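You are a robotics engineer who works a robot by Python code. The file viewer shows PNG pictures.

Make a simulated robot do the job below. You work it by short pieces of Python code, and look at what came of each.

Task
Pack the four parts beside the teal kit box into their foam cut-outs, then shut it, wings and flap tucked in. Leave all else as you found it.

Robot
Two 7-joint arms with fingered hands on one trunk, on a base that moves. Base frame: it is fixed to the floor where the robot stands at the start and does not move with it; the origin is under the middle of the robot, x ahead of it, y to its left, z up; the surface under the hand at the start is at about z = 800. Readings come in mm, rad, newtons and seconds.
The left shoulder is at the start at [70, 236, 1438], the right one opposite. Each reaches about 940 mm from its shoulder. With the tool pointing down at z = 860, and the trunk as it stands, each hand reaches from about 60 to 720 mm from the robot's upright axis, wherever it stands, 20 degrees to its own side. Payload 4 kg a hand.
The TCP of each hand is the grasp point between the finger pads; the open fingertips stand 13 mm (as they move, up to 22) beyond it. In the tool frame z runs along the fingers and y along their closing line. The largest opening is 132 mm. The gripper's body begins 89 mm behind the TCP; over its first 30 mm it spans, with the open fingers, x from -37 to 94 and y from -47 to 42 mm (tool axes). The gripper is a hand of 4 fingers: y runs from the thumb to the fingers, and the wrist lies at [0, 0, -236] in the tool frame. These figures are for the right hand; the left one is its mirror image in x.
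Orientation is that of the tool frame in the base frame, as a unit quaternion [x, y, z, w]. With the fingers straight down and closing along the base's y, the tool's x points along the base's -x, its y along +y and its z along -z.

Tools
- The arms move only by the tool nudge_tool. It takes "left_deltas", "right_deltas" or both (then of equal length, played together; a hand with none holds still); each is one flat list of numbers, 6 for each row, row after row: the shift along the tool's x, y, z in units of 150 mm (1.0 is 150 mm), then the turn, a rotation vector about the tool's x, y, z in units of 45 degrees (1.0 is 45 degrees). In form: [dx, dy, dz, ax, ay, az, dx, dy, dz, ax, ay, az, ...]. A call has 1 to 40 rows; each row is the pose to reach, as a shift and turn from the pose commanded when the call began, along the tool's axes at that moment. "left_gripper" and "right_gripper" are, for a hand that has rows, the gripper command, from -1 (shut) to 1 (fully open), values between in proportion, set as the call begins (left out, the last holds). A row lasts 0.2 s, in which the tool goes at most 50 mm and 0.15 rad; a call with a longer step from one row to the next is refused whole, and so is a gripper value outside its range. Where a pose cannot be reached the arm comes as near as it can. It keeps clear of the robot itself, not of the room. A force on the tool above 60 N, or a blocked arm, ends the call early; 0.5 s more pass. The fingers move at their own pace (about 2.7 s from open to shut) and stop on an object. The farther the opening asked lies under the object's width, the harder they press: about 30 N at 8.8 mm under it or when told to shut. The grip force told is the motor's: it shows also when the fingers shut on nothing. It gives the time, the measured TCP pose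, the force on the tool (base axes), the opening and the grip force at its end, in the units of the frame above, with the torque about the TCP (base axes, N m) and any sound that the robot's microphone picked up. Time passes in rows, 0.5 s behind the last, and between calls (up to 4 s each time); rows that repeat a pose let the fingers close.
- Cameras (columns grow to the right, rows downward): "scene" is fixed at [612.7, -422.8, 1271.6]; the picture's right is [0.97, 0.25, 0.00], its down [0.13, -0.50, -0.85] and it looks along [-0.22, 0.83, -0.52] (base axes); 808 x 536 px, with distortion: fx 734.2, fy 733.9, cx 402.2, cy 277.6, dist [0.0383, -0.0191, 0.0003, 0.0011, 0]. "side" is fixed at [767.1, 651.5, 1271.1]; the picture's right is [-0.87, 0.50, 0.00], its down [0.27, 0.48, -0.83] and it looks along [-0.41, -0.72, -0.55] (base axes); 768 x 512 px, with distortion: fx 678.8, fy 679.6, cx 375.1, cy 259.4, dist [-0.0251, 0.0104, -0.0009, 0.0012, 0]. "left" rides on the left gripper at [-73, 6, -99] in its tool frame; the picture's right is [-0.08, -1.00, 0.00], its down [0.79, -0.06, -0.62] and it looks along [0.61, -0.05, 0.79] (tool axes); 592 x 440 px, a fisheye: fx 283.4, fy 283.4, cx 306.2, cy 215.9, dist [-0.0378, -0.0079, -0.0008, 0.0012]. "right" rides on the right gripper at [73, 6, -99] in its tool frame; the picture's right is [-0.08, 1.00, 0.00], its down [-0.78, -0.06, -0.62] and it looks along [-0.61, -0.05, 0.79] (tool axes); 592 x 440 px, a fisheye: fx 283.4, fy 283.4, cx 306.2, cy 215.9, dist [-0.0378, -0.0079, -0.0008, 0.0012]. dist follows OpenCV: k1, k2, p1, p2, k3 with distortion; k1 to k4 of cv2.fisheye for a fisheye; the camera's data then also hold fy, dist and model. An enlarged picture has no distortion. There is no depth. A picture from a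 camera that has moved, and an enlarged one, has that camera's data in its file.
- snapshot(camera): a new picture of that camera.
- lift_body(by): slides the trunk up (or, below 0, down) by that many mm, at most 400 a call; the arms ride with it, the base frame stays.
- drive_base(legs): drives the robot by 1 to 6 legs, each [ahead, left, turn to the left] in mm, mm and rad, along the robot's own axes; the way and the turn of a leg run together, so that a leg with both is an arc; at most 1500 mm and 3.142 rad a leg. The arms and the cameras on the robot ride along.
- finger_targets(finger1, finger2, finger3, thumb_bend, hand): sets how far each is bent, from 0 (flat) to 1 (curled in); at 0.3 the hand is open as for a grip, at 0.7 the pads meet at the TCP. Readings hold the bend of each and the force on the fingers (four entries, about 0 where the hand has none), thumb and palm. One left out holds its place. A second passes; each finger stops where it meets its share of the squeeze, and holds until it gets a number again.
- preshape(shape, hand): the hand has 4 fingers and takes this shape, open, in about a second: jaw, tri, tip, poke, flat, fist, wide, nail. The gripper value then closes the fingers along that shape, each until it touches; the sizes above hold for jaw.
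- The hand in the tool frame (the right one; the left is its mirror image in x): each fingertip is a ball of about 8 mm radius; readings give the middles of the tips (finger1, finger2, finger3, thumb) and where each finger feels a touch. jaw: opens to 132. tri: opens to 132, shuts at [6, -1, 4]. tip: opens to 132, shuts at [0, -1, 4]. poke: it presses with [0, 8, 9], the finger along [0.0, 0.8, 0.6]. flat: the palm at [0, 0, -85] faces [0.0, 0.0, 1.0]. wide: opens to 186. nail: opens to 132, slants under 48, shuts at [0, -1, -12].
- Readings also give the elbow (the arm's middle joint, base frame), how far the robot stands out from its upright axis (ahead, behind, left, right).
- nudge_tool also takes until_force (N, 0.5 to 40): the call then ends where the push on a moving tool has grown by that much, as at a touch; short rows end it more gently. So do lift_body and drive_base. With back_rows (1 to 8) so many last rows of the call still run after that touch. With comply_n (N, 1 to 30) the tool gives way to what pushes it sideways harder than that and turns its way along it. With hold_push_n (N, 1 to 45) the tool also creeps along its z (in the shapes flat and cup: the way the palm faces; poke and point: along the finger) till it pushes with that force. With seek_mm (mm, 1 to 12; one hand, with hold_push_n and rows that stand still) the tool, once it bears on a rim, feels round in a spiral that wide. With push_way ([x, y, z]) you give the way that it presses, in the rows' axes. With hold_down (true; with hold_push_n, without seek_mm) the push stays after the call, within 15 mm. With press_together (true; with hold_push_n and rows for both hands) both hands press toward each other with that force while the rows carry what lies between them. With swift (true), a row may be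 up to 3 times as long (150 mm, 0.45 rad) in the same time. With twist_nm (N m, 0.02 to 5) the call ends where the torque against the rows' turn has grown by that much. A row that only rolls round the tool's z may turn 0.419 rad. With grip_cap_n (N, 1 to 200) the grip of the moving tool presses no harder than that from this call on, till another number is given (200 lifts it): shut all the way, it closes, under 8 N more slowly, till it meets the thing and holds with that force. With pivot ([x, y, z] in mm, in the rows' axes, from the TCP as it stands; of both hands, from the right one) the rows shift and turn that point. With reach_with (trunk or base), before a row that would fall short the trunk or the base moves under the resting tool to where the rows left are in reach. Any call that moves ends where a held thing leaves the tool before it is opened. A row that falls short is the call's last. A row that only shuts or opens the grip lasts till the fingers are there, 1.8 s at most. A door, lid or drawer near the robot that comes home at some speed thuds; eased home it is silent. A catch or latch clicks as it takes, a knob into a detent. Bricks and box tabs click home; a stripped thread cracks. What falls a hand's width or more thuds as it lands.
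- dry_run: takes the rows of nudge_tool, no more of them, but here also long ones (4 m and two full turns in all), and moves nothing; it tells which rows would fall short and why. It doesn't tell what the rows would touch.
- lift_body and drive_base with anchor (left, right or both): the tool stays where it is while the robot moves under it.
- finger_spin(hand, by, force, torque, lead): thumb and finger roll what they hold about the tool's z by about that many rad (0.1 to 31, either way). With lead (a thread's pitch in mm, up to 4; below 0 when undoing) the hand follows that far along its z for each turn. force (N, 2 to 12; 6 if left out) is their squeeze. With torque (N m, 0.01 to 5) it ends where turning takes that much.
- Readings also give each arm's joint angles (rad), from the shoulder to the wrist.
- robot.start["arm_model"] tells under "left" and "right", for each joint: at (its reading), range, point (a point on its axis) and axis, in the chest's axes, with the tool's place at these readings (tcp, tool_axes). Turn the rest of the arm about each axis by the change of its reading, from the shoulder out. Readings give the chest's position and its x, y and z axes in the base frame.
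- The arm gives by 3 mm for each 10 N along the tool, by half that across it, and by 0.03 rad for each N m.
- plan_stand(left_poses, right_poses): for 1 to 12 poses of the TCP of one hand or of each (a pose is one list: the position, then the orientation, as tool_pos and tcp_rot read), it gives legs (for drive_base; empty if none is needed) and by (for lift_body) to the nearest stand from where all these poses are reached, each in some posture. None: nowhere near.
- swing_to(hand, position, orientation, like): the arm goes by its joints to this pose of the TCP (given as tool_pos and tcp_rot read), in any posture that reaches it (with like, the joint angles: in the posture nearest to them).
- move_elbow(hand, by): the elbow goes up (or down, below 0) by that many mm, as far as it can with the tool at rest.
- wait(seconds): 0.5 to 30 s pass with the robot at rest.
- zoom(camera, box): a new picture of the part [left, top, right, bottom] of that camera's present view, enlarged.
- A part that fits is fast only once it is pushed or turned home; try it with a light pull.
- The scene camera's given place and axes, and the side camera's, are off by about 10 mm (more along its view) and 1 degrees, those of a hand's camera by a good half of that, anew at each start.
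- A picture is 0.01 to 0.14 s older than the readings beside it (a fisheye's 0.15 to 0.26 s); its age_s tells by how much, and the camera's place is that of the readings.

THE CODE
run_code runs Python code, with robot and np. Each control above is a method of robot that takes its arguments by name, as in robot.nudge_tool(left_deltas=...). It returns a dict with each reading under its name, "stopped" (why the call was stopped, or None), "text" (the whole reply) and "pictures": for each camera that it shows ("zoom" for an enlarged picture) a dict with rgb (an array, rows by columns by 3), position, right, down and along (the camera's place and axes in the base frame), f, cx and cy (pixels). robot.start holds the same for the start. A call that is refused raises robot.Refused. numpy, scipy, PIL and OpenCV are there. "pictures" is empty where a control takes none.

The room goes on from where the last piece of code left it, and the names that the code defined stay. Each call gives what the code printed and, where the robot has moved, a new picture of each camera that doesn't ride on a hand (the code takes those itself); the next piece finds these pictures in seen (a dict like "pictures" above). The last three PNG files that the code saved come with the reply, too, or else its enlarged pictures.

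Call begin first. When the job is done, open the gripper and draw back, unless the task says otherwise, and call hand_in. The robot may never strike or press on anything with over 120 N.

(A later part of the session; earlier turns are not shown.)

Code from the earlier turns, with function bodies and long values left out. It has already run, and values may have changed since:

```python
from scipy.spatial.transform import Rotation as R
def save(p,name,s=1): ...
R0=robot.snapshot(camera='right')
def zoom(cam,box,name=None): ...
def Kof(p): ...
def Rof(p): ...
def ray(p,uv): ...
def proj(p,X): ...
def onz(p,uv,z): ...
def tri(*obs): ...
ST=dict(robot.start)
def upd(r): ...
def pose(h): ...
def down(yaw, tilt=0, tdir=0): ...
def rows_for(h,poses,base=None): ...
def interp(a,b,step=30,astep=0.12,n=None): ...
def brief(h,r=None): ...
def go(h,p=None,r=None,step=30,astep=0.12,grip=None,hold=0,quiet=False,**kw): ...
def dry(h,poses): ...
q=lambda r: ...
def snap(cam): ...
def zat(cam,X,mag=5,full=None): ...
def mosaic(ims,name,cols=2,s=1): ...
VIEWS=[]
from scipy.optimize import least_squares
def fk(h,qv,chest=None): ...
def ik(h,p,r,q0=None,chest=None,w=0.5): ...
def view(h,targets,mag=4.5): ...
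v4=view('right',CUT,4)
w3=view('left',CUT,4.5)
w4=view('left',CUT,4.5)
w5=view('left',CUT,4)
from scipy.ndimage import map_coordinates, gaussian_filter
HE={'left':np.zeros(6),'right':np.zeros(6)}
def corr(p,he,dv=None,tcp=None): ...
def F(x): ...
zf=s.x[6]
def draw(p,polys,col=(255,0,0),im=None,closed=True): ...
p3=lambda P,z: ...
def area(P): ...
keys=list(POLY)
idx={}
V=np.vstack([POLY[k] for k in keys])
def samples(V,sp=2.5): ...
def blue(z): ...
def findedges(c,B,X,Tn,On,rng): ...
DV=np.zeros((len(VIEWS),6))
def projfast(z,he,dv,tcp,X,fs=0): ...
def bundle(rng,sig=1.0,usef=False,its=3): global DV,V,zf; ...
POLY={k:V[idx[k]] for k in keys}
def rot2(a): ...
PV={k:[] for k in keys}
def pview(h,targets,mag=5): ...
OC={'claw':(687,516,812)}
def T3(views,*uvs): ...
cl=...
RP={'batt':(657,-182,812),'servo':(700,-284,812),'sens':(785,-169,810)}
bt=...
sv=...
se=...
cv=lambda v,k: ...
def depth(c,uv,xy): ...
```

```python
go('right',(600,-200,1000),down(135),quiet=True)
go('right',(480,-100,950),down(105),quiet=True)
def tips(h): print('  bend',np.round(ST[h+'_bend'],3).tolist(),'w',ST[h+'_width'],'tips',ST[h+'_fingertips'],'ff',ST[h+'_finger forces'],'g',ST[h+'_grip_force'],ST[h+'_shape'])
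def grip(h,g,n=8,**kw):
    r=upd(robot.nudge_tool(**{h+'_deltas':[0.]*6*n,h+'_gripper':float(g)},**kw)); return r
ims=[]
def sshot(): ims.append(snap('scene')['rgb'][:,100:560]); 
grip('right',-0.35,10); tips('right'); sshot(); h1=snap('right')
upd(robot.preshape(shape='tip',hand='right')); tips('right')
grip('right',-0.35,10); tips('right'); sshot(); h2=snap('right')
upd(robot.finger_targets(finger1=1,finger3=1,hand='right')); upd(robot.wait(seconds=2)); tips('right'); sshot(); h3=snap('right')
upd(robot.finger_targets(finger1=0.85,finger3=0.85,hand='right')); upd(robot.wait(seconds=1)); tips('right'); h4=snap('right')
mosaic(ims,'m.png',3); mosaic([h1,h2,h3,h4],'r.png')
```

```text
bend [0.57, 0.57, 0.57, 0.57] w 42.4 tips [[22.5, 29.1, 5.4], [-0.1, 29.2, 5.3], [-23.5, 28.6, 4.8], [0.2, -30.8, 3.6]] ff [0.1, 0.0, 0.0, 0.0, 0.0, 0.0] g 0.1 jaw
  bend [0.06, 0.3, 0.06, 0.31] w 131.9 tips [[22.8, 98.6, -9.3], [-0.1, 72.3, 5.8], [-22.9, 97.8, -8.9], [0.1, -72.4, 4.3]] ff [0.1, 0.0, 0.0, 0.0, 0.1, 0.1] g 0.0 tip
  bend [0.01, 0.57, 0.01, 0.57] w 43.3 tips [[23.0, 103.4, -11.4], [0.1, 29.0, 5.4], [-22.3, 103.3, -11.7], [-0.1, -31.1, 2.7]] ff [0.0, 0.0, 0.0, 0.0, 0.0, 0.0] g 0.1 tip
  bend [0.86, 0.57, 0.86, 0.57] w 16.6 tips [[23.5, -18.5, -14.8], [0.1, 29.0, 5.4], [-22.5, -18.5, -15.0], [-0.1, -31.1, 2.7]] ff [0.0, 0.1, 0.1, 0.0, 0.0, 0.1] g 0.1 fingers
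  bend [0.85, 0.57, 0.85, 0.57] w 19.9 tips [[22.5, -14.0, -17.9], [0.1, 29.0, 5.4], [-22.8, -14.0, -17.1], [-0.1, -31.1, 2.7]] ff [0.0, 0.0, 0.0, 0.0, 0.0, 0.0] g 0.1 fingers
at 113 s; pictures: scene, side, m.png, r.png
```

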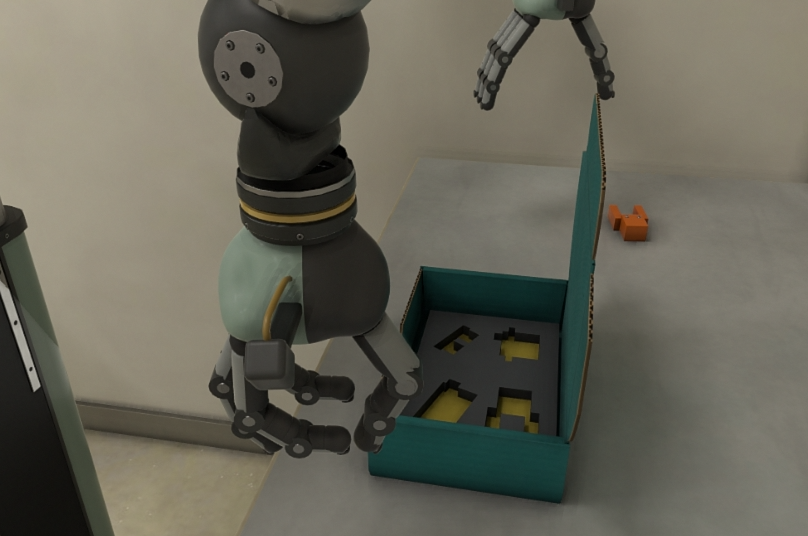

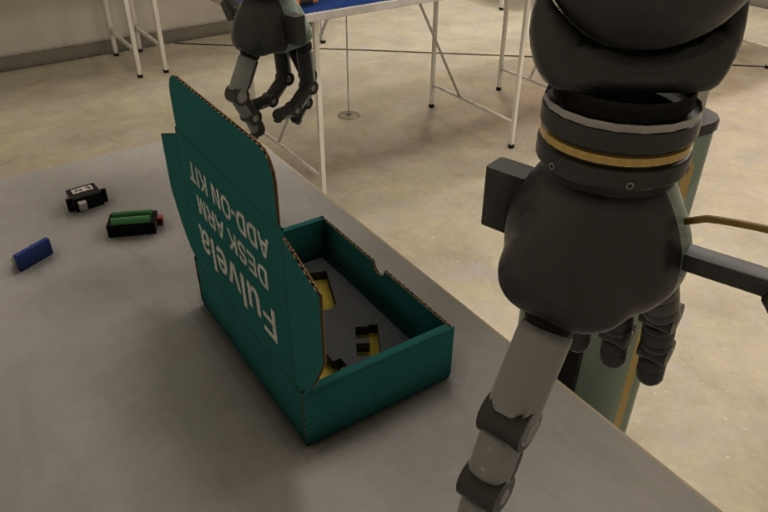

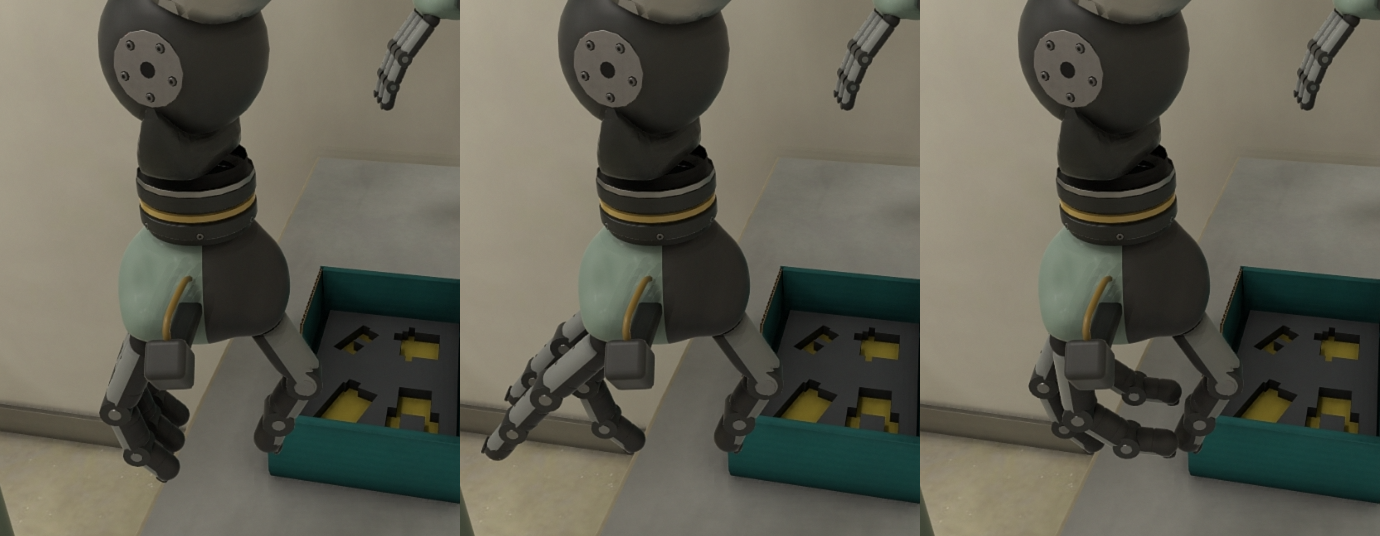

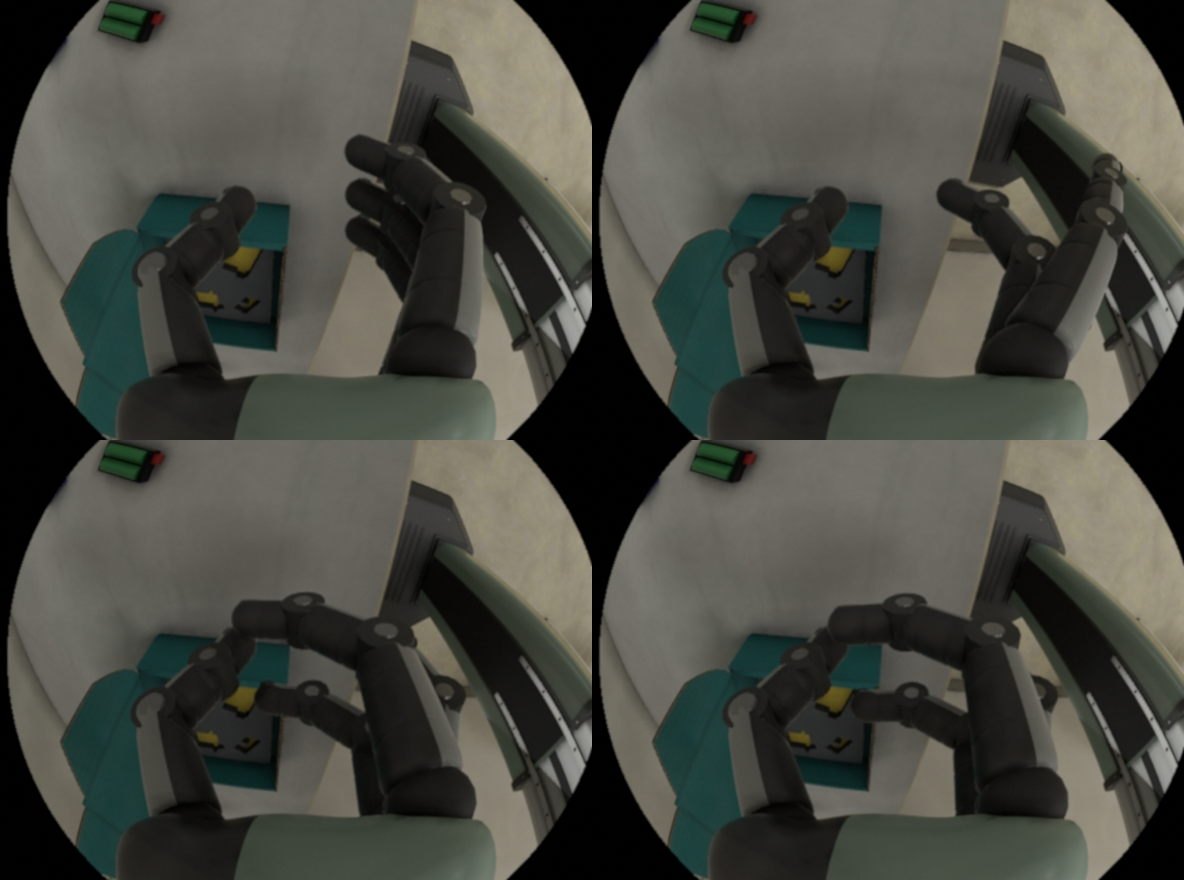

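```python
def intool(f,h,uv,x):
    c=corr(f,HE[h]); p,r=f['tcp']; o=r.inv().apply(c['position']-p); d=r.inv().apply(ray(c,uv)); return o+d*(x-o[0])/d[0]
print('cam',h1['tcp'][1].inv().apply(corr(h1,HE['right'])['position']-h1['tcp'][0]))
for n,uv,x in[('th knuckle',(152,264),11),('th dist',(207,213),10),('th tip',(238,203),0),('f knuckle',(460,194),33),('f dist',(405,150),32),('f tip',(362,152),23),('f base',(430,352),23),('th base',(190,375),0)]: print(n,intool(h1,'right',uv,x))
for n,uv,x in[('flat knuckle',(1104-592,215),33),('flat dist',(1112-592,172),32)]: print(n,intool(h2,'right',uv,x))
for n,uv,x in[('curl knuckle',(385,630-440),33),('curl dist',(304,600-440),32)]: print(n,intool(h3,'right',uv,x))
rr0=R0['pictures']['right']
for n,uv,x in[('open th knuckle',(146,267),11),('dist',(149,220),10),('f kn',(484,203),33),('dist',(469,157),32)]: print(n,intool(VIEWS[0]['full'],'right',uv,x))
cf=lambda v:corr(v['full'],HE[v['h']],DV[[id(x) for x in VIEWS].index(id(v))],v['full']['tcp'][0])
print('foam corners')
print(onz(cv(VIEWS[1],'batt'),(447,26),zf),onz(cv(VIEWS[1],'sens'),(1030-592,447),zf),onz(cv(VIEWS[1],'servo'),(227,1037-592),zf),onz(cv(VIEWS[1],'claw'),(692-592,759-592),zf))
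print('rim FR',tri((cf(VIEWS[0]),(293/2,289/2)),(cf(VIEWS[1]),(495/1.5,18/1.5)),(cv(v4,'batt'),(19,572)),(cf(w3),(126,558-440))))
print('rim FL',tri((cf(VIEWS[0]),(926/2,201/2)),(cf(VIEWS[1]),(531/1.5,411/1.5)),(cf(w3),(485,564-440)),(cf(w4),(997-592,693-440))))
print('rim BR',tri((cv(VIEWS[0],'claw'),(668-592,1160-592)),(cv(v4,'claw'),(945-592,1175-592)),(cf(w3),(178,719-440))))
print('rim BL',tri((cf(w3),(428,720-440)),(cf(w4),(845-592,743-440)),(cf(w5),(474,1023-880))))
```

```text
cam [  76.6    8.6 -105.3]
th knuckle [ 11.  -52.1 -45.5]
th dist [ 10.  -37.7 -15.5]
th tip [  0.  -29.9   4.5]
f knuckle [ 33.   50.7 -44.1]
f dist [ 32.   42.6 -12.9]
f tip [23.  29.3  4.5]
f base [ 23.   30.3 -84.8]
th base [  0.  -31.3 -81.4]
flat knuckle [ 33.   64.5 -55.3]
flat dist [ 32.   89.  -29.2]
curl knuckle [ 33.   27.8 -40.7]
curl dist [ 32.    4.9 -18. ]
open th knuckle [ 11.  -55.8 -47.4]
dist [ 10.  -69.3 -17.4]
f kn [ 33.   58.  -48.6]
dist [ 32.   69.8 -16.8]
foam corners
[488.9  32.2 822.8] [474.  237.7 822.8] [611.1 247.8 822.8] [626.1  42.6 822.8]
rim FR (array([475.9,  12.2, 864.7]), [1.1, 0.6, 0.9, 1.0])
rim FL (array([458.8, 256.6, 864.5]), [0.5, 0.6, 0.7, 0.8])
rim BR (array([634. ,  24.4, 866.2]), [0.4, 0.2, 0.6])
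rim BL (array([610.1, 260.7, 869.1]), [1.3, 0.6, 1.4])
at 113 s; pictures: none, as the robot has not moved
```

```python
upd(robot.preshape(shape='tip',hand='right'))
ZT=801.5; ZF=822.8; ZB=811.6
CF={'batt':-15.79,'sens':-25.85,'servo':4.22,'claw':4.15}
Rz=lambda a:R.from_euler('z',a,degrees=True)
def mul(A,B): return A[0]+A[1].apply(B[0]),A[1]*B[1]
def inv(A): return -A[1].inv().apply(A[0]),A[1].inv()
def app(A,X): return A[1].apply(X)+A[0]
# part frames: origin at the middle of the body's bottom
LOC={'batt':(4.45,-17.78),'servo':(10.7,-2.55),'claw':(0,22.5),'sens':(-7.8,0)}
TC={k:(np.r_[POLY[k].mean(0)+rot2(CF[k])@LOC[k],ZB],Rz(CF[k])) for k in CF}
def frame(pts,d,off):
    c=np.mean(pts,0); return np.r_[c[:2],ZT],Rz(np.degrees(np.arctan2(d[1],d[0]))+off)
g=lambda D,k:D[k][0]
TP={'batt':frame([g(bt,k) for k in('tipR','tipL','backL','backR')],g(bt,'tipR')+g(bt,'tipL')-g(bt,'backL')-g(bt,'backR'),-90),
'servo':frame([g(sv,k) for k in'abcd'],g(sv,'b')+g(sv,'c')-g(sv,'a')-g(sv,'d'),-90),
'claw':frame([g(cl,k) for k in('C0','C1','C2','C3')],g(cl,'C1')+g(cl,'C2')-g(cl,'C0')-g(cl,'C3'),-90),
'sens':frame([g(se,k) for k in('nf','nb','fb','ff')],g(se,'fb')+g(se,'ff')-g(se,'nf')-g(se,'nb'),-90)}
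ang=lambda T:float(np.round(T[1].as_euler('zyx',degrees=True)[0],2))
for k,D in(('batt',bt),('servo',sv),('claw',cl),('sens',se)):
    print(k,TP[k][0],ang(TP[k]),'->',TC[k][0],ang(TC[k])); print({n:app(inv(TP[k]),v[0]).round(1).tolist() for n,v in D.items()})
    print(' cut',app(inv(TC[k]),p3(POLY[k],ZF))[:,:2].round(1).tolist())
def gpose(c,rot,tipc=(0,-1,4.2)): return np.array(c,float)-rot.apply(tipc),rot   # tool pose in part frame with the pinch middle at c
G={'servo':gpose((6.5,0,15.5),down(180,33,0))}
for dz in(0,-100,-200):
    ch=np.array(ST['chest position'])+[0,0,dz]
    for T in(TP['servo'],TC['servo']):
        p,r=mul(T,G['servo']); x,e,P=ik('right',p,r,chest=ch); print(dz,p,np.round(x,2).tolist(),round(e,1),P[3],P[4],P[5])
```

```text
batt [ 663.7 -186.2  801.5] 70.26 -> [523.3  86.3 811.6] -15.79
{'tipR': [-16.6, 30.6, 16.5], 'tipL': [16.6, 30.6, 16.5], 'backL': [16.8, -30.6, 16.3], 'backR': [-16.8, -30.6, 16.3], 'bot_tipR': [-16.2, 30.5, -0.5], 'bot_backR': [-16.9, -30.7, 1.0], 'red1': [-14.0, 37.4, 10.7], 'red2': [-4.2, 37.5, 10.5]}
 cut [[18.2, 32.0], [18.1, -32.0], [-18.1, -31.9], [-18.1, 32.0], [-14.9, 32.2], [-15.4, 39.0], [-2.9, 39.0], [-2.5, 32.0]]
servo [ 707.6 -291.9  801.5] -82.25 -> [576.7 199.6 811.6] 4.22
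{'a': [17.8, -19.8, 19.3], 'b': [17.7, 19.7, 19.5], 'c': [-17.7, 19.7, 19.3], 'd': [-17.8, -19.6, 19.5], 'e1': [-7.8, -27.9, 18.7], 'e2': [-11.8, -27.9, 18.6], 'e3': [-8.1, 27.7, 19.6], 'l1': [13.0, -13.9, 20.0], 'l2': [13.0, 13.9, 20.0], 'l3': [-1.1, 14.0, 19.9], 'l4': [-1.1, -14.0, 20.0], 'bot_a': [19.2, -18.5, -2.8], 's1': [-23.9, 13.4, 19.3], 's2': [-27.4, 6.2, 22.6]}
 cut [[19.1, 21.1], [19.1, -21.0], [-6.7, -21.0], [-6.7, -28.8], [-13.1, -28.9], [-13.2, -20.6], [-19.0, -21.3], [-19.1, 3.8], [-26.9, 3.9], [-27.0, 16.2], [-18.9, 16.2], [-19.2, 21.1], [-13.1, 21.1], [-13.1, 28.9], [-6.6, 29.1], [-6.7, 21.1]]
claw [690.2 517.5 801.5] -166.75 -> [583.2 111.5 811.6] 4.15
{'C0': [-13.8, -16.8, 21.6], 'C1': [-13.8, 16.9, 21.1], 'C2': [13.8, 16.6, 21.8], 'C3': [13.8, -16.7, 20.7], 'Pot': [-22.3, -54.3, 17.7], 'Por': [-22.1, -12.8, 17.3], 'Mor': [21.1, -12.8, 18.1], 'Mot': [21.2, -54.8, 16.7], 'Mit': [11.4, -54.7, 17.2], 'Mbot': [21.7, -54.6, 2.0]}
 cut [[15.1, 18.2], [15.1, -11.7], [23.0, -11.6], [23.1, -55.8], [10.8, -55.8], [10.8, -18.2], [-10.7, -18.1], [-10.6, -55.8], [-23.0, -55.8], [-23.1, -11.7], [-15.3, -11.7], [-15.2, 18.1]]
sens [ 789.1 -168.   801.5] -57.94 -> [507.7 194.5 811.6] -25.85
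{'nf': [3.0, -23.4, 20.9], 'nb': [-3.0, -23.6, 21.2], 'fb': [-3.3, 23.8, 20.9], 'ff': [3.3, 23.3, 21.7], 'bot_nb': [-3.7, -24.0, 0.6], 'bot_nf': [3.0, -24.0, 0.5]}
 cut [[18.6, 22.1], [18.6, 3.8], [4.8, 3.8], [4.8, -3.8], [18.6, -3.8], [18.6, -22.0], [4.7, -22.1], [4.8, -25.0], [-4.7, -25.0], [-4.7, 25.1], [4.6, 25.0], [4.9, 22.0]]
0 [ 707.1 -296.3  820.5] [1.22, 0.17, -2.32, 0.82, -1.12, -0.2, -0.82] 0.0 [ 518.5 -231.2 1286.4] [ 696.1 -135.5 1089.5] [ 689.8 -168.7 1018.8]
0 [581.  198.9 830.6] [1.11, -0.37, -2.22, 1.13, -0.93, -0.78, -1.65] 0.0 [ 473.1  -45.  1266.8] [ 468.3  186.3 1105.6] [ 452.6  189.4 1028.9]
-100 [ 707.1 -296.3  820.5] [1.44, 0.33, -2.21, 1.19, -1.31, -0.27, -0.73] 0.0 [ 531.9 -282.5 1262.2] [ 701.5 -137.5 1089.8] [ 689.8 -168.7 1018.8]
-100 [581.  198.9 830.6] [1.36, -0.37, -2.12, 1.41, -1.19, -0.69, -1.36] 0.0 [ 503.3  -43.1 1241.5] [ 459.9  200.4 1106.2] [ 452.6  189.5 1028.9]
-200 [ 707.1 -296.3  820.5] [1.66, 0.4, -2.21, 1.42, -1.44, -0.19, -0.66] 0.0 [ 530.4 -306.1 1236.2] [ 696.6 -133.  1088.3] [ 689.8 -168.7 1018.8]
-200 [581.  198.9 830.6] [1.62, -0.37, -2.0, 1.61, -1.33, -0.51, -1.18] 0.0 [ 513.5  -41.5 1226.6] [ 444.1  203.5 1105.6] [ 452.6  189.5 1028.9]
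at 114 s; pictures: scene, side
```

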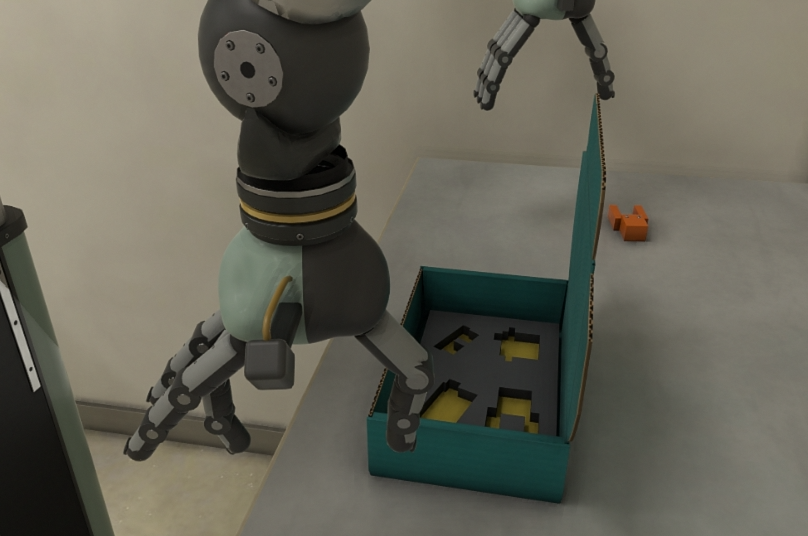

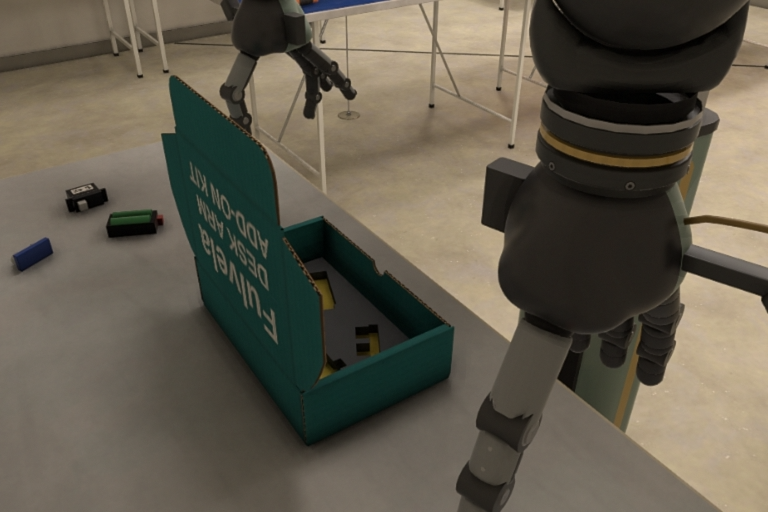

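```python
def loop(P,z): 
    P=p3(np.array(P,float),z); return [(P[i],P[(i+1)%len(P)]) for i in range(len(P))]
def rect(x0,x1,y0,y1,z): return loop([(x0,y0),(x1,y0),(x1,y1),(x0,y1)],z)
MOD={'servo':rect(-17.7,17.7,-19.7,19.7,19.5)+rect(-1.1,13,-13.95,13.95,19.9),
'batt':rect(-16.7,16.7,-30.6,30.6,16.5)+loop([(-14,30.6),(-14,37.5),(-4.2,37.5),(-4.2,30.6)],10.6)[:3],
'claw':rect(-13.8,13.8,-16.8,16.8,20.5)+rect(-21.7,-12,-54.6,-13,16.7)+rect(12,21.7,-54.6,-13,16.7),
'sens':rect(-3.2,3.2,-23.6,23.6,21)}
CM={k:loop(app(inv(TC[k]),p3(POLY[k],ZF))[:,:2],ZF-ZB) for k in keys}
def drawE(c,items,im=None):
    im=np.ascontiguousarray(c['rgb'].copy()) if im is None else im
    for E,T,col in items: draw(c,[app(T,np.array(e)) for e in E],col,im,False)
    return im
def fit(E,T,cams,dof=(0,1,5),rngs=(14,7,4),cut=False,mask=None,prior=None):
    X=[];D=[]
    for a,b in E:
        L=np.linalg.norm(b-a); m=max(1,int((L-1.5)/1.2))
        for t in (np.linspace(.9,L-.9,m) if m>1 else [L/2]): X.append(a+(b-a)*t/L); D.append((b-a)/L)
    X=np.array(X);D=np.array(D); dof=list(dof)
    if cut: sg=np.sign(area(np.array([e[0][:2] for e in E])))
    for rng in rngs:
        obs=[]
        for c in cams:
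            W=app(T,X); u=proj(c,W); ut=proj(c,app(T,X+.5*D))-u; nr=np.c_[ut[:,1],-ut[:,0]]; nr/=np.linalg.norm(nr,axis=1,keepdims=True)
            if cut: ok,pt,nr=findedges(c,blue(c),W,T[1].apply(D*.5),T[1].apply(np.c_[D[:,1],-D[:,0],0*D[:,0]]*sg*.5),rng)
            else:
                if 'Lg' not in c: c['Lg']=[gaussian_filter(np.log(c['rgb'][...,i].astype(float)+25),1.0) for i in range(3)]
                H,Wd=c['rgb'].shape[:2]; ok=(u[:,0]>8)&(u[:,0]<Wd-8)&(u[:,1]>8)&(u[:,1]<H-8)
                ss=np.arange(-rng-1,rng+1.01,.25); pts=u[:,None]+ss[None,:,None]*nr[:,None]; gg=0
                for B in c['Lg']:
                    pr=map_coordinates(B,[pts[...,1],pts[...,0]],order=1,mode='nearest'); g_=np.zeros_like(pr); g_[:,4:-4]=pr[:,8:]-pr[:,:-8]; gg=gg+g_**2
                gg=np.sqrt(gg); j=(gg*np.exp(-.5*(ss/rng)**2*.7)).argmax(1); ok&=(gg.max(1)>.06)&(j>4)&(j<len(ss)-5); pt=u+ss[j][:,None]*nr
            if mask is not None: ok&=mask(c,W,u)
            obs.append((c,ok,pt[ok],nr[ok]))
        def mk(x):
            v=np.zeros(6); v[dof]=x; return T[0]+v[:3],R.from_rotvec(v[3:]/30)*T[1]
        def F(x):
            TT=mk(x); return np.concatenate([((np.atleast_2d(proj(c,app(TT,X[ok])))-pt)*nr).sum(1) for c,ok,pt,nr in obs if ok.any()])
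        x=np.zeros(len(dof))
        for sc_ in(rng/3,max(1,rng/7)): x=least_squares(F,x,loss='cauchy',f_scale=sc_).x
        e=F(x); T=mk(x)
    print('   fit',T[0].round(2),np.round(T[1].as_euler('zyx',degrees=True),2).tolist(),'inl',int((abs(e)<1.5).sum()),'/',len(X)*len(cams),'med',round(float(np.median(abs(e))),2))
    return T
def look(h,X,mag=3.5):
    upd(robot.wait(seconds=0.5)); f=snap(h); fc=corr(f,HE[h]); z=corr(zat(h,X,mag,fc),HE[h]); z['tcp']=f['tcp']; z['full']=fc; return z
r=upd(robot.lift_body(by=-60,anchor='both')); print(r['stopped'],ST['chest position'])
wcmd=lambda w:w/66-1
go('right',(560,-220,950),down(100),grip=wcmd(56),quiet=True)
p,r=mul(TP['servo'],G['servo'])
go('right',p+[0,0,90],r,quiet=True); go('right',p+[0,0,30],r,step=15); tips('right')
c=look('right',TP['servo'][0]+[0,0,15],3)
T=fit(MOD['servo'],TP['servo'],[c],(0,1,2,5))
print('in tool',mul(inv(c['tcp']),T)[0],'want',inv(G['servo'])[0])
mosaic([drawE(c,[(MOD['servo'],T,(255,0,0))]),c['full']],'m.png')
```

```text
None [133.6, 41.3, 1364.0]
right p [ 707.2 -296.6  848.8] y [-0.991, -0.137, -0.002] z [0.076, -0.537, -0.84] F [0.6, -0.2, 0.2] w 55.7 g 0.1 q [1.45, 0.31, -2.28, 1.19, -1.26, -0.25, -0.7] stop None
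  bend [0.01, 0.53, 0.01, 0.53] w 55.7 tips [[22.4, 102.5, -12.7], [-0.4, 36.1, 5.4], [-23.1, 102.5, -12.8], [0.6, -38.3, 4.1]] ff [0.1, 0.0, 0.0, 0.0, 0.0, 0.0] g 0.1 tip
   fit [ 706.2 -291.9  802.1] [-82.12, 0.0, -0.0] inl 177 / 182 med 0.24
in tool [-29.4   0.4  36.7] want [-13.9  -1.   13.7]
at 122 s; pictures: scene, side, m.png
```

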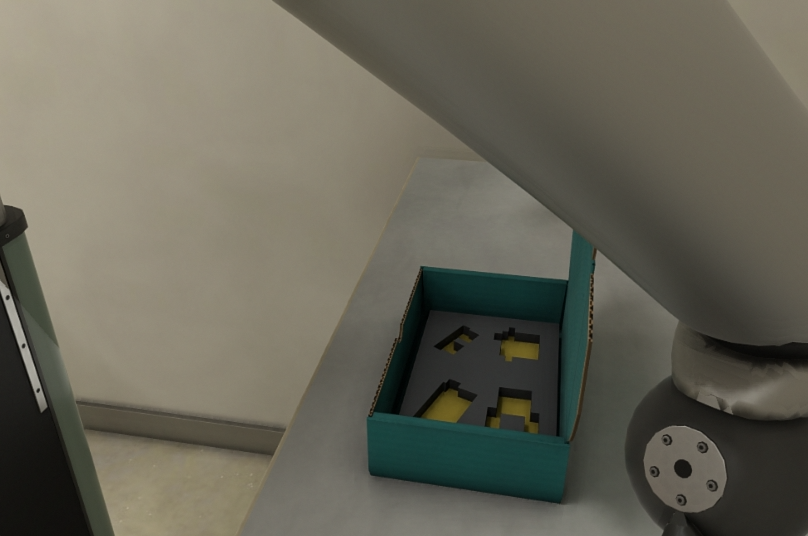

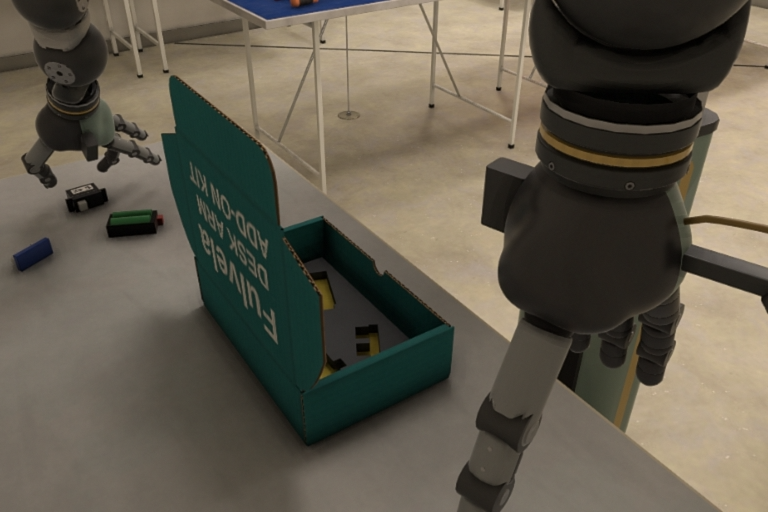

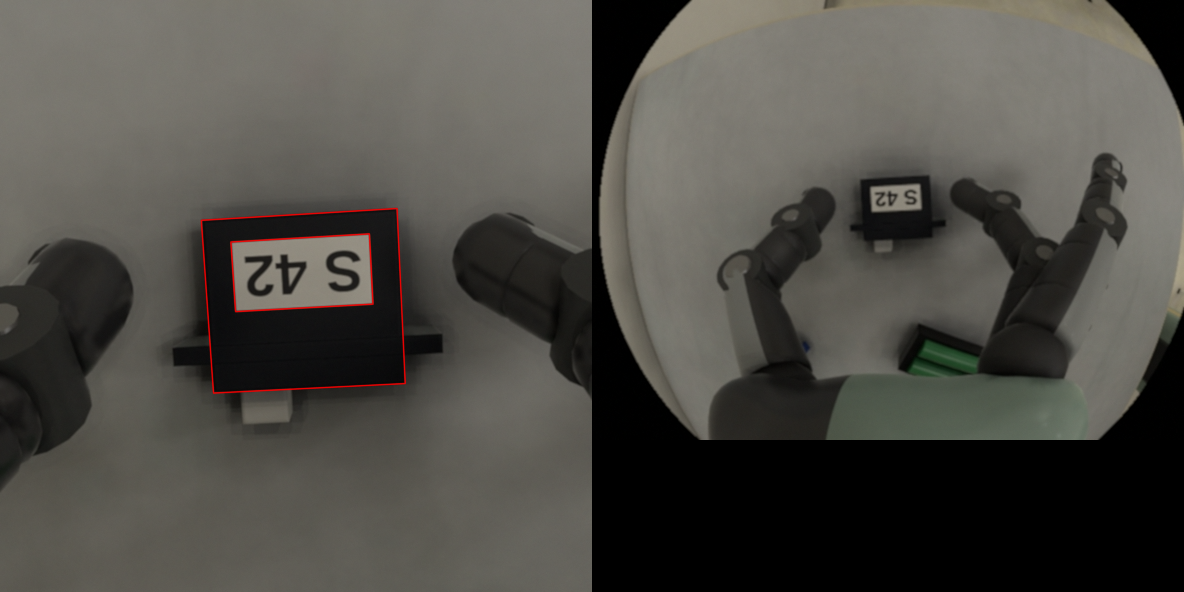

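```python
TP['servo']=T
p,r=mul(T,G['servo']); go('right',p,r,step=8,until_force=6)
c=look('right',T[0]+[0,0,15],3); T=fit(MOD['servo'],T,[c],(0,1,2,5)); print('in tool',mul(inv(c['tcp']),T)[0],'want',inv(G['servo'])[0])
p,r=mul(T,G['servo'])
if np.linalg.norm(p-pose('right')[0])>0.8: go('right',p,r,step=8)
grip('right',-1,10,grip_cap_n=14); tips('right'); brief('right')
c2=look('right',T[0]+[0,0,15],3); T=fit(MOD['servo'],T,[c2],(0,1,2,5)); print('in tool',mul(inv(c2['tcp']),T)[0])
mosaic([drawE(c,[]),drawE(c2,[(MOD['servo'],T,(255,0,0))])],'m.png')
```

```text
right p [ 706.4 -296.   821.3] y [-0.99, -0.138, -0.003] z [0.078, -0.538, -0.839] F [0.1, -0.2, 0.1] w 55.7 g 0.0 q [1.38, 0.28, -2.29, 1.11, -1.21, -0.25, -0.72] stop None
   fit [ 706.6 -292.5  802.5] [-82.2, 0.0, -0.0] inl 179 / 182 med 0.24
in tool [-13.1  -0.8  14.1] want [-13.9  -1.   13.7]
right p [ 705.9 -295.7  821.5] y [-0.99, -0.138, 0.007] z [0.069, -0.538, -0.84] F [0.0, -0.4, 0.2] w 55.7 g 0.0 q [1.38, 0.27, -2.29, 1.1, -1.22, -0.24, -0.73] stop None
  bend [0.27, 0.6, 0.25, 0.59] w 35.9 tips [[23.0, 76.6, 4.0], [0.2, 25.2, 5.6], [-23.5, 79.5, 2.9], [0.4, -27.4, 2.7]] ff [0.0, 12.1, 1.0, 0.1, 12.2, 0.0] g 14.3 tip
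right p [ 705.9 -295.8  821.6] y [-0.99, -0.137, 0.008] z [0.068, -0.539, -0.84] F [0.0, 0.0, 0.5] w 35.9 g 14.3 q [1.38, 0.27, -2.29, 1.1, -1.22, -0.24, -0.73] stop None
   fit [ 705.2 -291.5  802.9] [-82.15, 0.0, -0.0] inl 162 / 182 med 0.25
in tool [-13.9  -0.2  13.4]
at 128 s; pictures: scene, side, m.png
```

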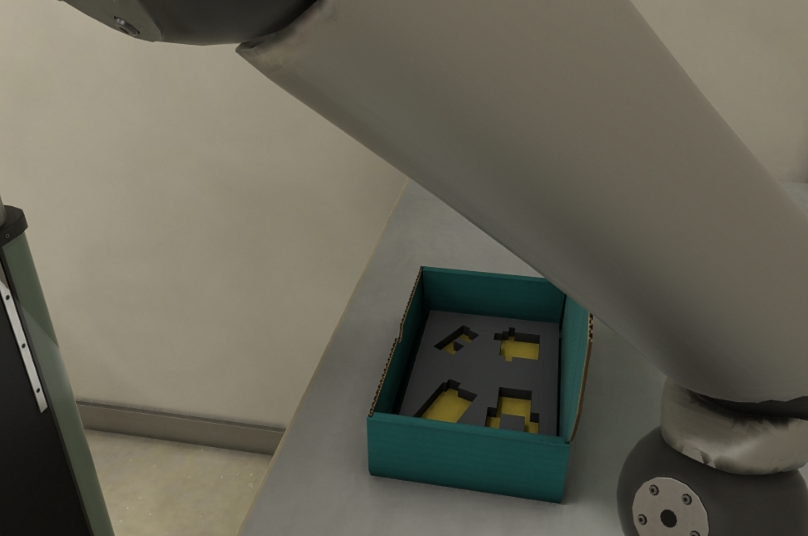

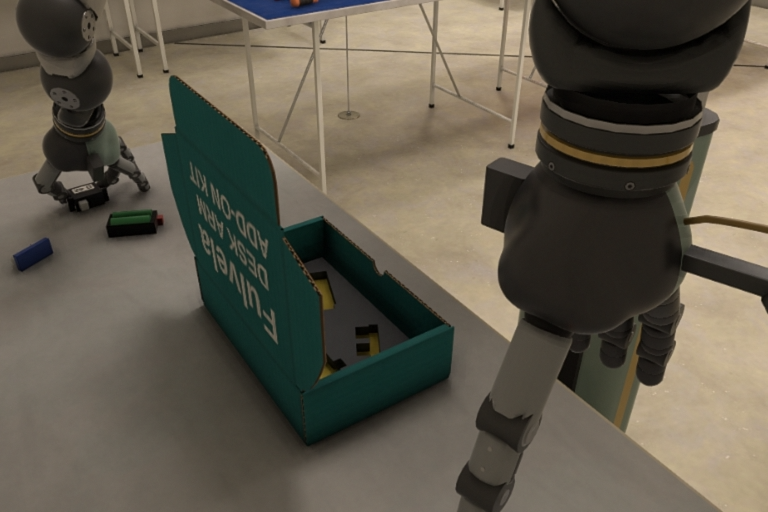

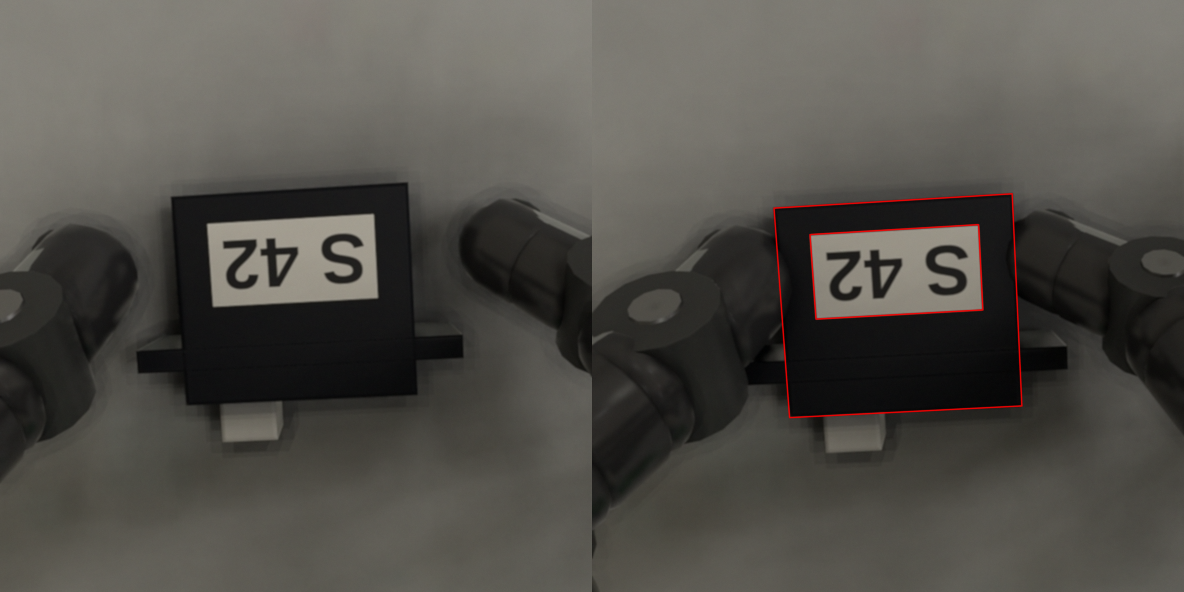

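```python
upd(robot.finger_targets(finger1=0,finger3=0,hand='right')); tips('right')
upd(robot.wait(seconds=1.5)); tips('right'); brief('right')
c2=look('right',T[0]+[0,0,15],3); T=fit(MOD['servo'],T,[c2],(0,1,2,5)); H=mul(inv(c2['tcp']),T); print('in tool',H[0])
save(drawE(c2,[(MOD['servo'],T,(255,0,0))]),'m.png')
```

```text
bend [0.05, 0.6, 0.04, 0.59] w 113.5 tips [[23.5, 99.0, -9.7], [0.2, 25.2, 5.6], [-23.0, 100.9, -10.2], [0.4, -27.4, 2.7]] ff [0.1, 12.3, 0.0, 0.0, 12.2, 0.0] g 12.0 fingers
  bend [0.03, 0.6, 0.03, 0.59] w 115.8 tips [[22.9, 100.3, -11.2], [0.2, 25.2, 5.6], [-22.7, 100.5, -11.6], [0.4, -27.4, 2.7]] ff [0.1, 12.2, 0.1, 0.0, 12.3, 0.0] g 12.4 fingers
right p [ 706.1 -295.9  821.5] y [-0.991, -0.137, 0.005] z [0.07, -0.542, -0.838] F [-0.2, -0.1, -0.3] w 115.8 g 12.4 q [1.38, 0.27, -2.29, 1.1, -1.22, -0.24, -0.73] stop None
   fit [ 704.3 -292.7  802. ] [-82.06, 0.0, -0.0] inl 160 / 182 med 0.25
in tool [-13.4   1.2  14.6]
at 131 s; pictures: scene, side, m.png
```

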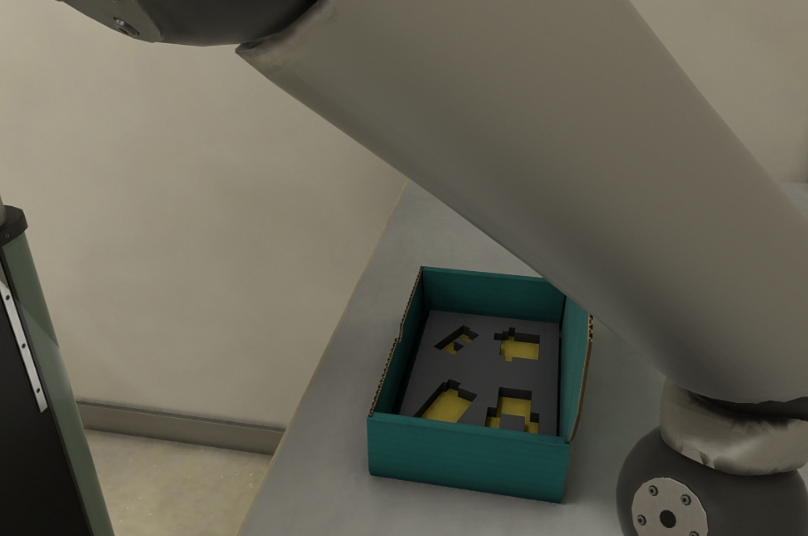

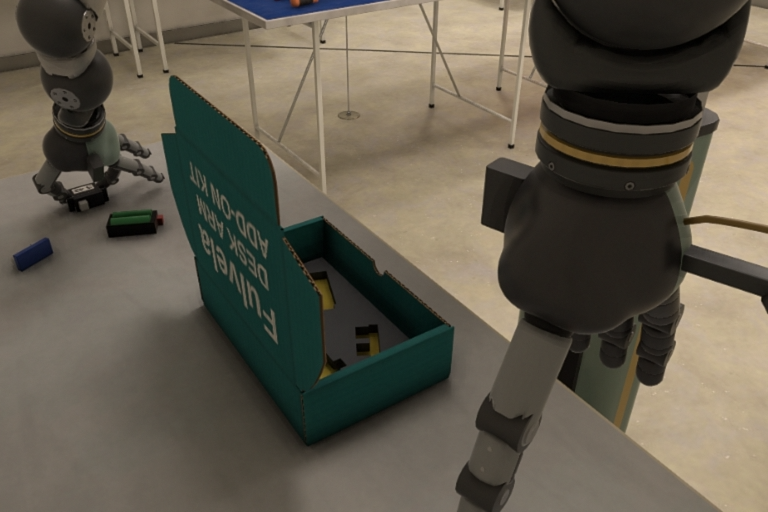

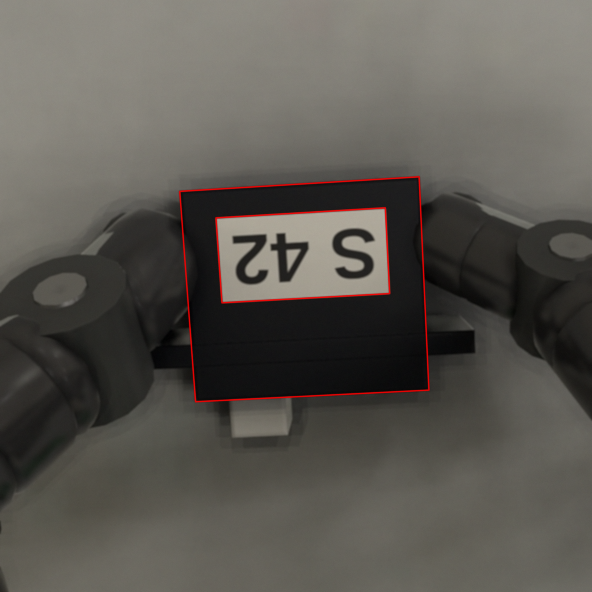

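```python
def camT(c):
    U,_,Vt=np.linalg.svd(Rof(c).T); return np.array(c['position'],float),R.from_matrix(U@Vt)
CIT={}
for h in('left','right'):
    Ls=[mul(inv(v['full']['tcp']),camT(corr(v['full'],HE[h]))) for v in VIEWS if v['h']==h]
    Ls+=[mul(inv(z['tcp']),camT(z)) for z in (PV['claw'] if h=='left' else PV['batt']+[c,c2])]
    Pm=np.array([l[0] for l in Ls]); Rm=R.concatenate([l[1] for l in Ls]); CIT[h]=(Pm.mean(0),Rm.mean())
    print(h,Pm.mean(0),Pm.std(0).round(2).tolist(),((Rm*Rm.mean().inv()).as_rotvec().std(0)*1000))
def setcam(c,T):
    o=dict(c); M=T[1].as_matrix(); o.update(position=T[0],right=M[:,0],down=M[:,1],along=M[:,2]); return o
def look(h,X,mag=3.5,wait=True):
    if wait: upd(robot.wait(seconds=0.5))
    f=snap(h); T=mul(f['tcp'],CIT[h]); fc=setcam(f,T); z=setcam(zat(h,X,mag,fc),T); z['tcp']=f['tcp']; z['full']=fc; return z
c2=look('right',T[0]+[0,0,15],3); T=fit(MOD['servo'],T,[c2],(0,1,2,5)); H=mul(inv(c2['tcp']),T); print('in tool',H[0])
go('right',pose('right')[0]+[0,0,40],step=10)
T=mul(pose('right'),H); c=look('right',T[0]+[0,0,15],3); T=fit(MOD['servo'],mul(c['tcp'],H),[c],(0,1,2,5)); H2=mul(inv(c['tcp']),T); print('in tool',H2[0]); fit(MOD['servo'],T,[c],range(6),(4,))
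save(drawE(c,[(MOD['servo'],mul(c['tcp'],H),(255,0,0))]),'m.png'); tips('right')
```

```text
left [-63.2   3.6 -79.2] [1.44, 1.51, 1.03] [1.  0.9 1.3]
right [  77.5    8.5 -105.7] [0.6, 0.81, 0.8] [0.7 1.9 1.2]
   fit [ 705.6 -292.1  802.5] [-82.16, 0.0, -0.0] inl 161 / 182 med 0.25
in tool [-13.5  -0.2  13.9]
right p [ 704.1 -296.7  861.4] y [-0.99, -0.14, 0.003] z [0.074, -0.541, -0.838] F [0.1, 0.9, -0.7] w 115.8 g 12.3 q [1.47, 0.33, -2.26, 1.23, -1.29, -0.25, -0.7] stop None
   fit [ 703.8 -292.9  841.8] [-82.25, 0.06, 0.1] inl 165 / 182 med 0.25
in tool [-13.7  -0.2  14.2]
   fit [ 703.8 -293.3  841.9] [-82.28, -0.1, -1.05] inl 162 / 182 med 0.22
  bend [0.03, 0.6, 0.03, 0.59] w 115.8 tips [[22.9, 100.3, -11.2], [0.2, 25.2, 5.6], [-22.7, 100.5, -11.6], [0.4, -27.4, 2.7]] ff [0.1, 12.3, 0.0, 0.0, 12.3, 0.0] g 12.1 fingers
at 133 s; pictures: scene, side, m.png
```

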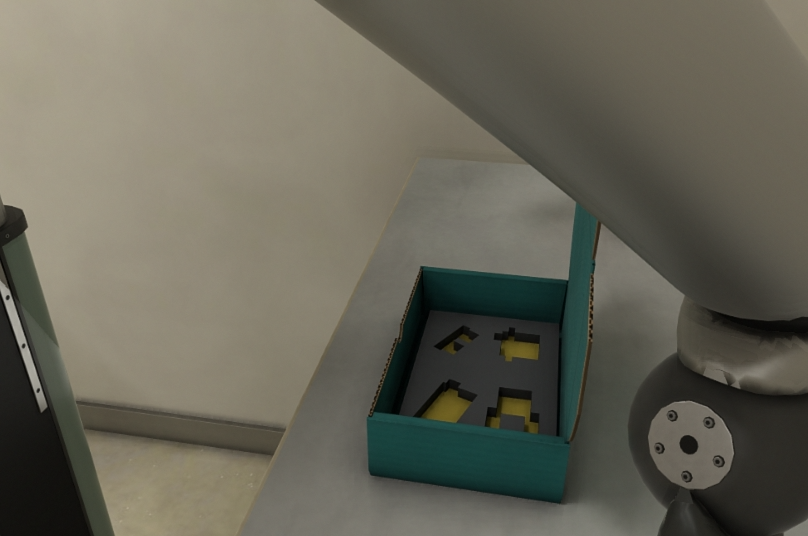

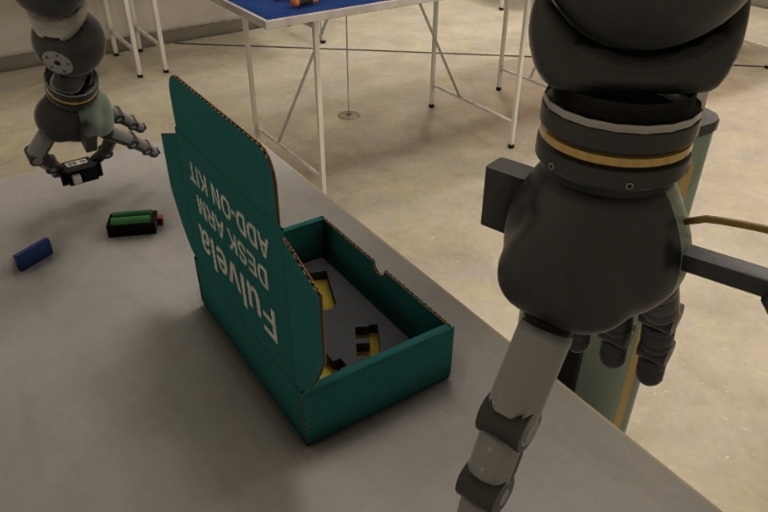

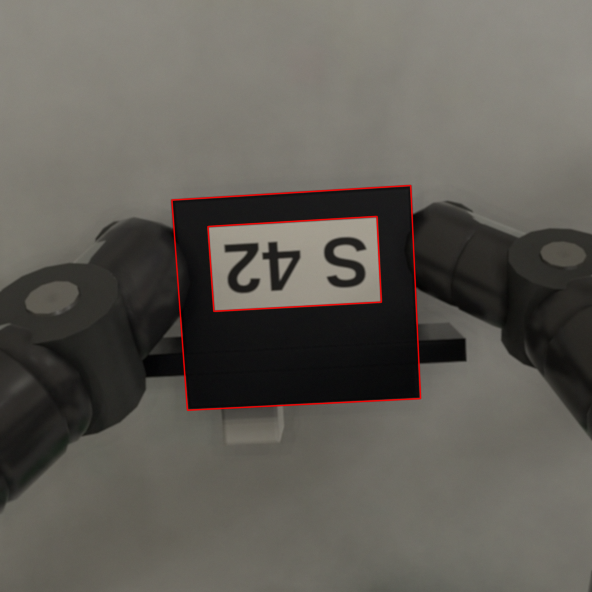

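```python
for v in VIEWS:
    Tc=mul(v['full']['tcp'],CIT[v['h']]); v['full']=setcam(v['full'],Tc)
    for k in v['z']: v['z'][k]=setcam(v['z'][k],Tc)
HE={'left':np.zeros(6),'right':np.zeros(6)}; DV=np.zeros((len(VIEWS),6))
for rng,sg_ in((20,5),(12,3),(6,1.5),(4,1)): bundle(rng,sg_)
print(np.c_[DV[:,:3],DV[:,3:]*1000])
CITold=dict(CIT)
for h in CIT: CIT[h]=mul(CIT[h],(HE[h][:3],R.from_rotvec(HE[h][3:]))); print(h,CIT[h][0])
print({k:(V[idx[k]].mean(0)-POLY[k].mean(0)).round(2).tolist() for k in keys})
H=mul(CIT['right'],mul(inv(CITold['right']),H2)); print(H[0])
go('left',(560,510,1020),quiet=True)
p,r=mul(TC['servo'],inv(H))
go('right',(690,-280,930),quiet=True)
go('right',(520,-150,950),r,step=25,astep=.08,quiet=True)
go('right',(520,p[1],930),r,step=25,quiet=True)
go('right',p+[-3,0,75],r,step=15); print(ST['right_elbow'])
c=look('right',TC['servo'][0]+[0,0,11],2.2)
save(drawE(c,[(MOD['servo'],mul(c['tcp'],H),(255,0,0))]+[(CM[k],TC[k],(0,255,0)) for k in keys]),'m.png'); save(c['full'],'r.png',1.5)
```

```text
n 5963 med 0.3 zf 822.95 +- 0.93 [([0.7, 0.6, -0.7], [0.0, -0.19, 0.19], np.float64(-0.0)), ([0.3, 1.1, -0.9], [0.18, -0.17, 0.21], np.float64(0.0))] [0.3 0.6 0.9]
n 6013 med 0.27 zf 822.16 +- 0.93 [([0.8, 0.4, -1.1], [-0.01, -0.27, 0.33], np.float64(0.0)), ([0.6, 0.9, -1.4], [0.18, -0.28, 0.34], np.float64(-0.0))] [0.3 0.6 0.9]
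n 6095 med 0.26 zf 821.75 +- 0.93 [([0.9, 0.3, -1.4], [-0.03, -0.31, 0.38], np.float64(0.0)), ([0.7, 0.9, -1.8], [0.17, -0.32, 0.39], np.float64(-0.0))] [0.3 0.6 0.9]
n 6109 med 0.26 zf 821.62 +- 0.94 [([0.9, 0.3, -1.6], [-0.04, -0.33, 0.39], np.float64(0.0)), ([0.8, 0.9, -2.0], [0.17, -0.35, 0.4], np.float64(-0.0))] [0.3 0.6 0.9]
[[ 0.4 -0.3  0.5  0.   0.9  0.6]
 [ 0.2 -0.2 -0.1  0.4 -0.3  1.1]
 [-0.1 -0.5  0.3 -1.8 -0.1  0.9]
 [-0.4 -0.1  0.3  0.5  0.8 -1.9]
 [ 0.2  0.1 -0.4  1.1 -1.2 -1.6]
 [-0.6  0.6 -0.5  0.8  1.7  0.9]
 [ 0.7 -0.2  0.4 -0.4 -1.7 -0.6]
 [ 0.2  0.5  0.6  1.2 -1.9 -1.1]
 [-0.4  0.4 -0.1 -0.9 -0.8  1.7]
 [-0.1  0.5 -0.2  0.9  1.7  1.9]
 [ 0.3 -1.2  0.2 -1.2  0.2 -1. ]
 [-0.6  0.3 -1.   1.   2.7 -1.3]]
left [-64.    2.7 -80.6]
right [  78.     9.3 -107.8]
{'batt': [1.2, -0.79], 'sens': [1.9, 0.51], 'servo': [2.72, 0.19], 'claw': [1.89, -1.55]}
[-12.8  -0.3  12.3]
right p [578.3 200.6 903.3] y [0.084, -0.996, 0.012] z [0.544, 0.035, -0.839] F [0.4, -0.1, -0.3] w 115.8 g 12.1 q [1.42, -0.38, -2.09, 1.48, -1.26, -0.65, -1.29] stop None
[506.2, -39.0, 1311.1]
at 145 s; pictures: scene, side, m.png, r.png
```

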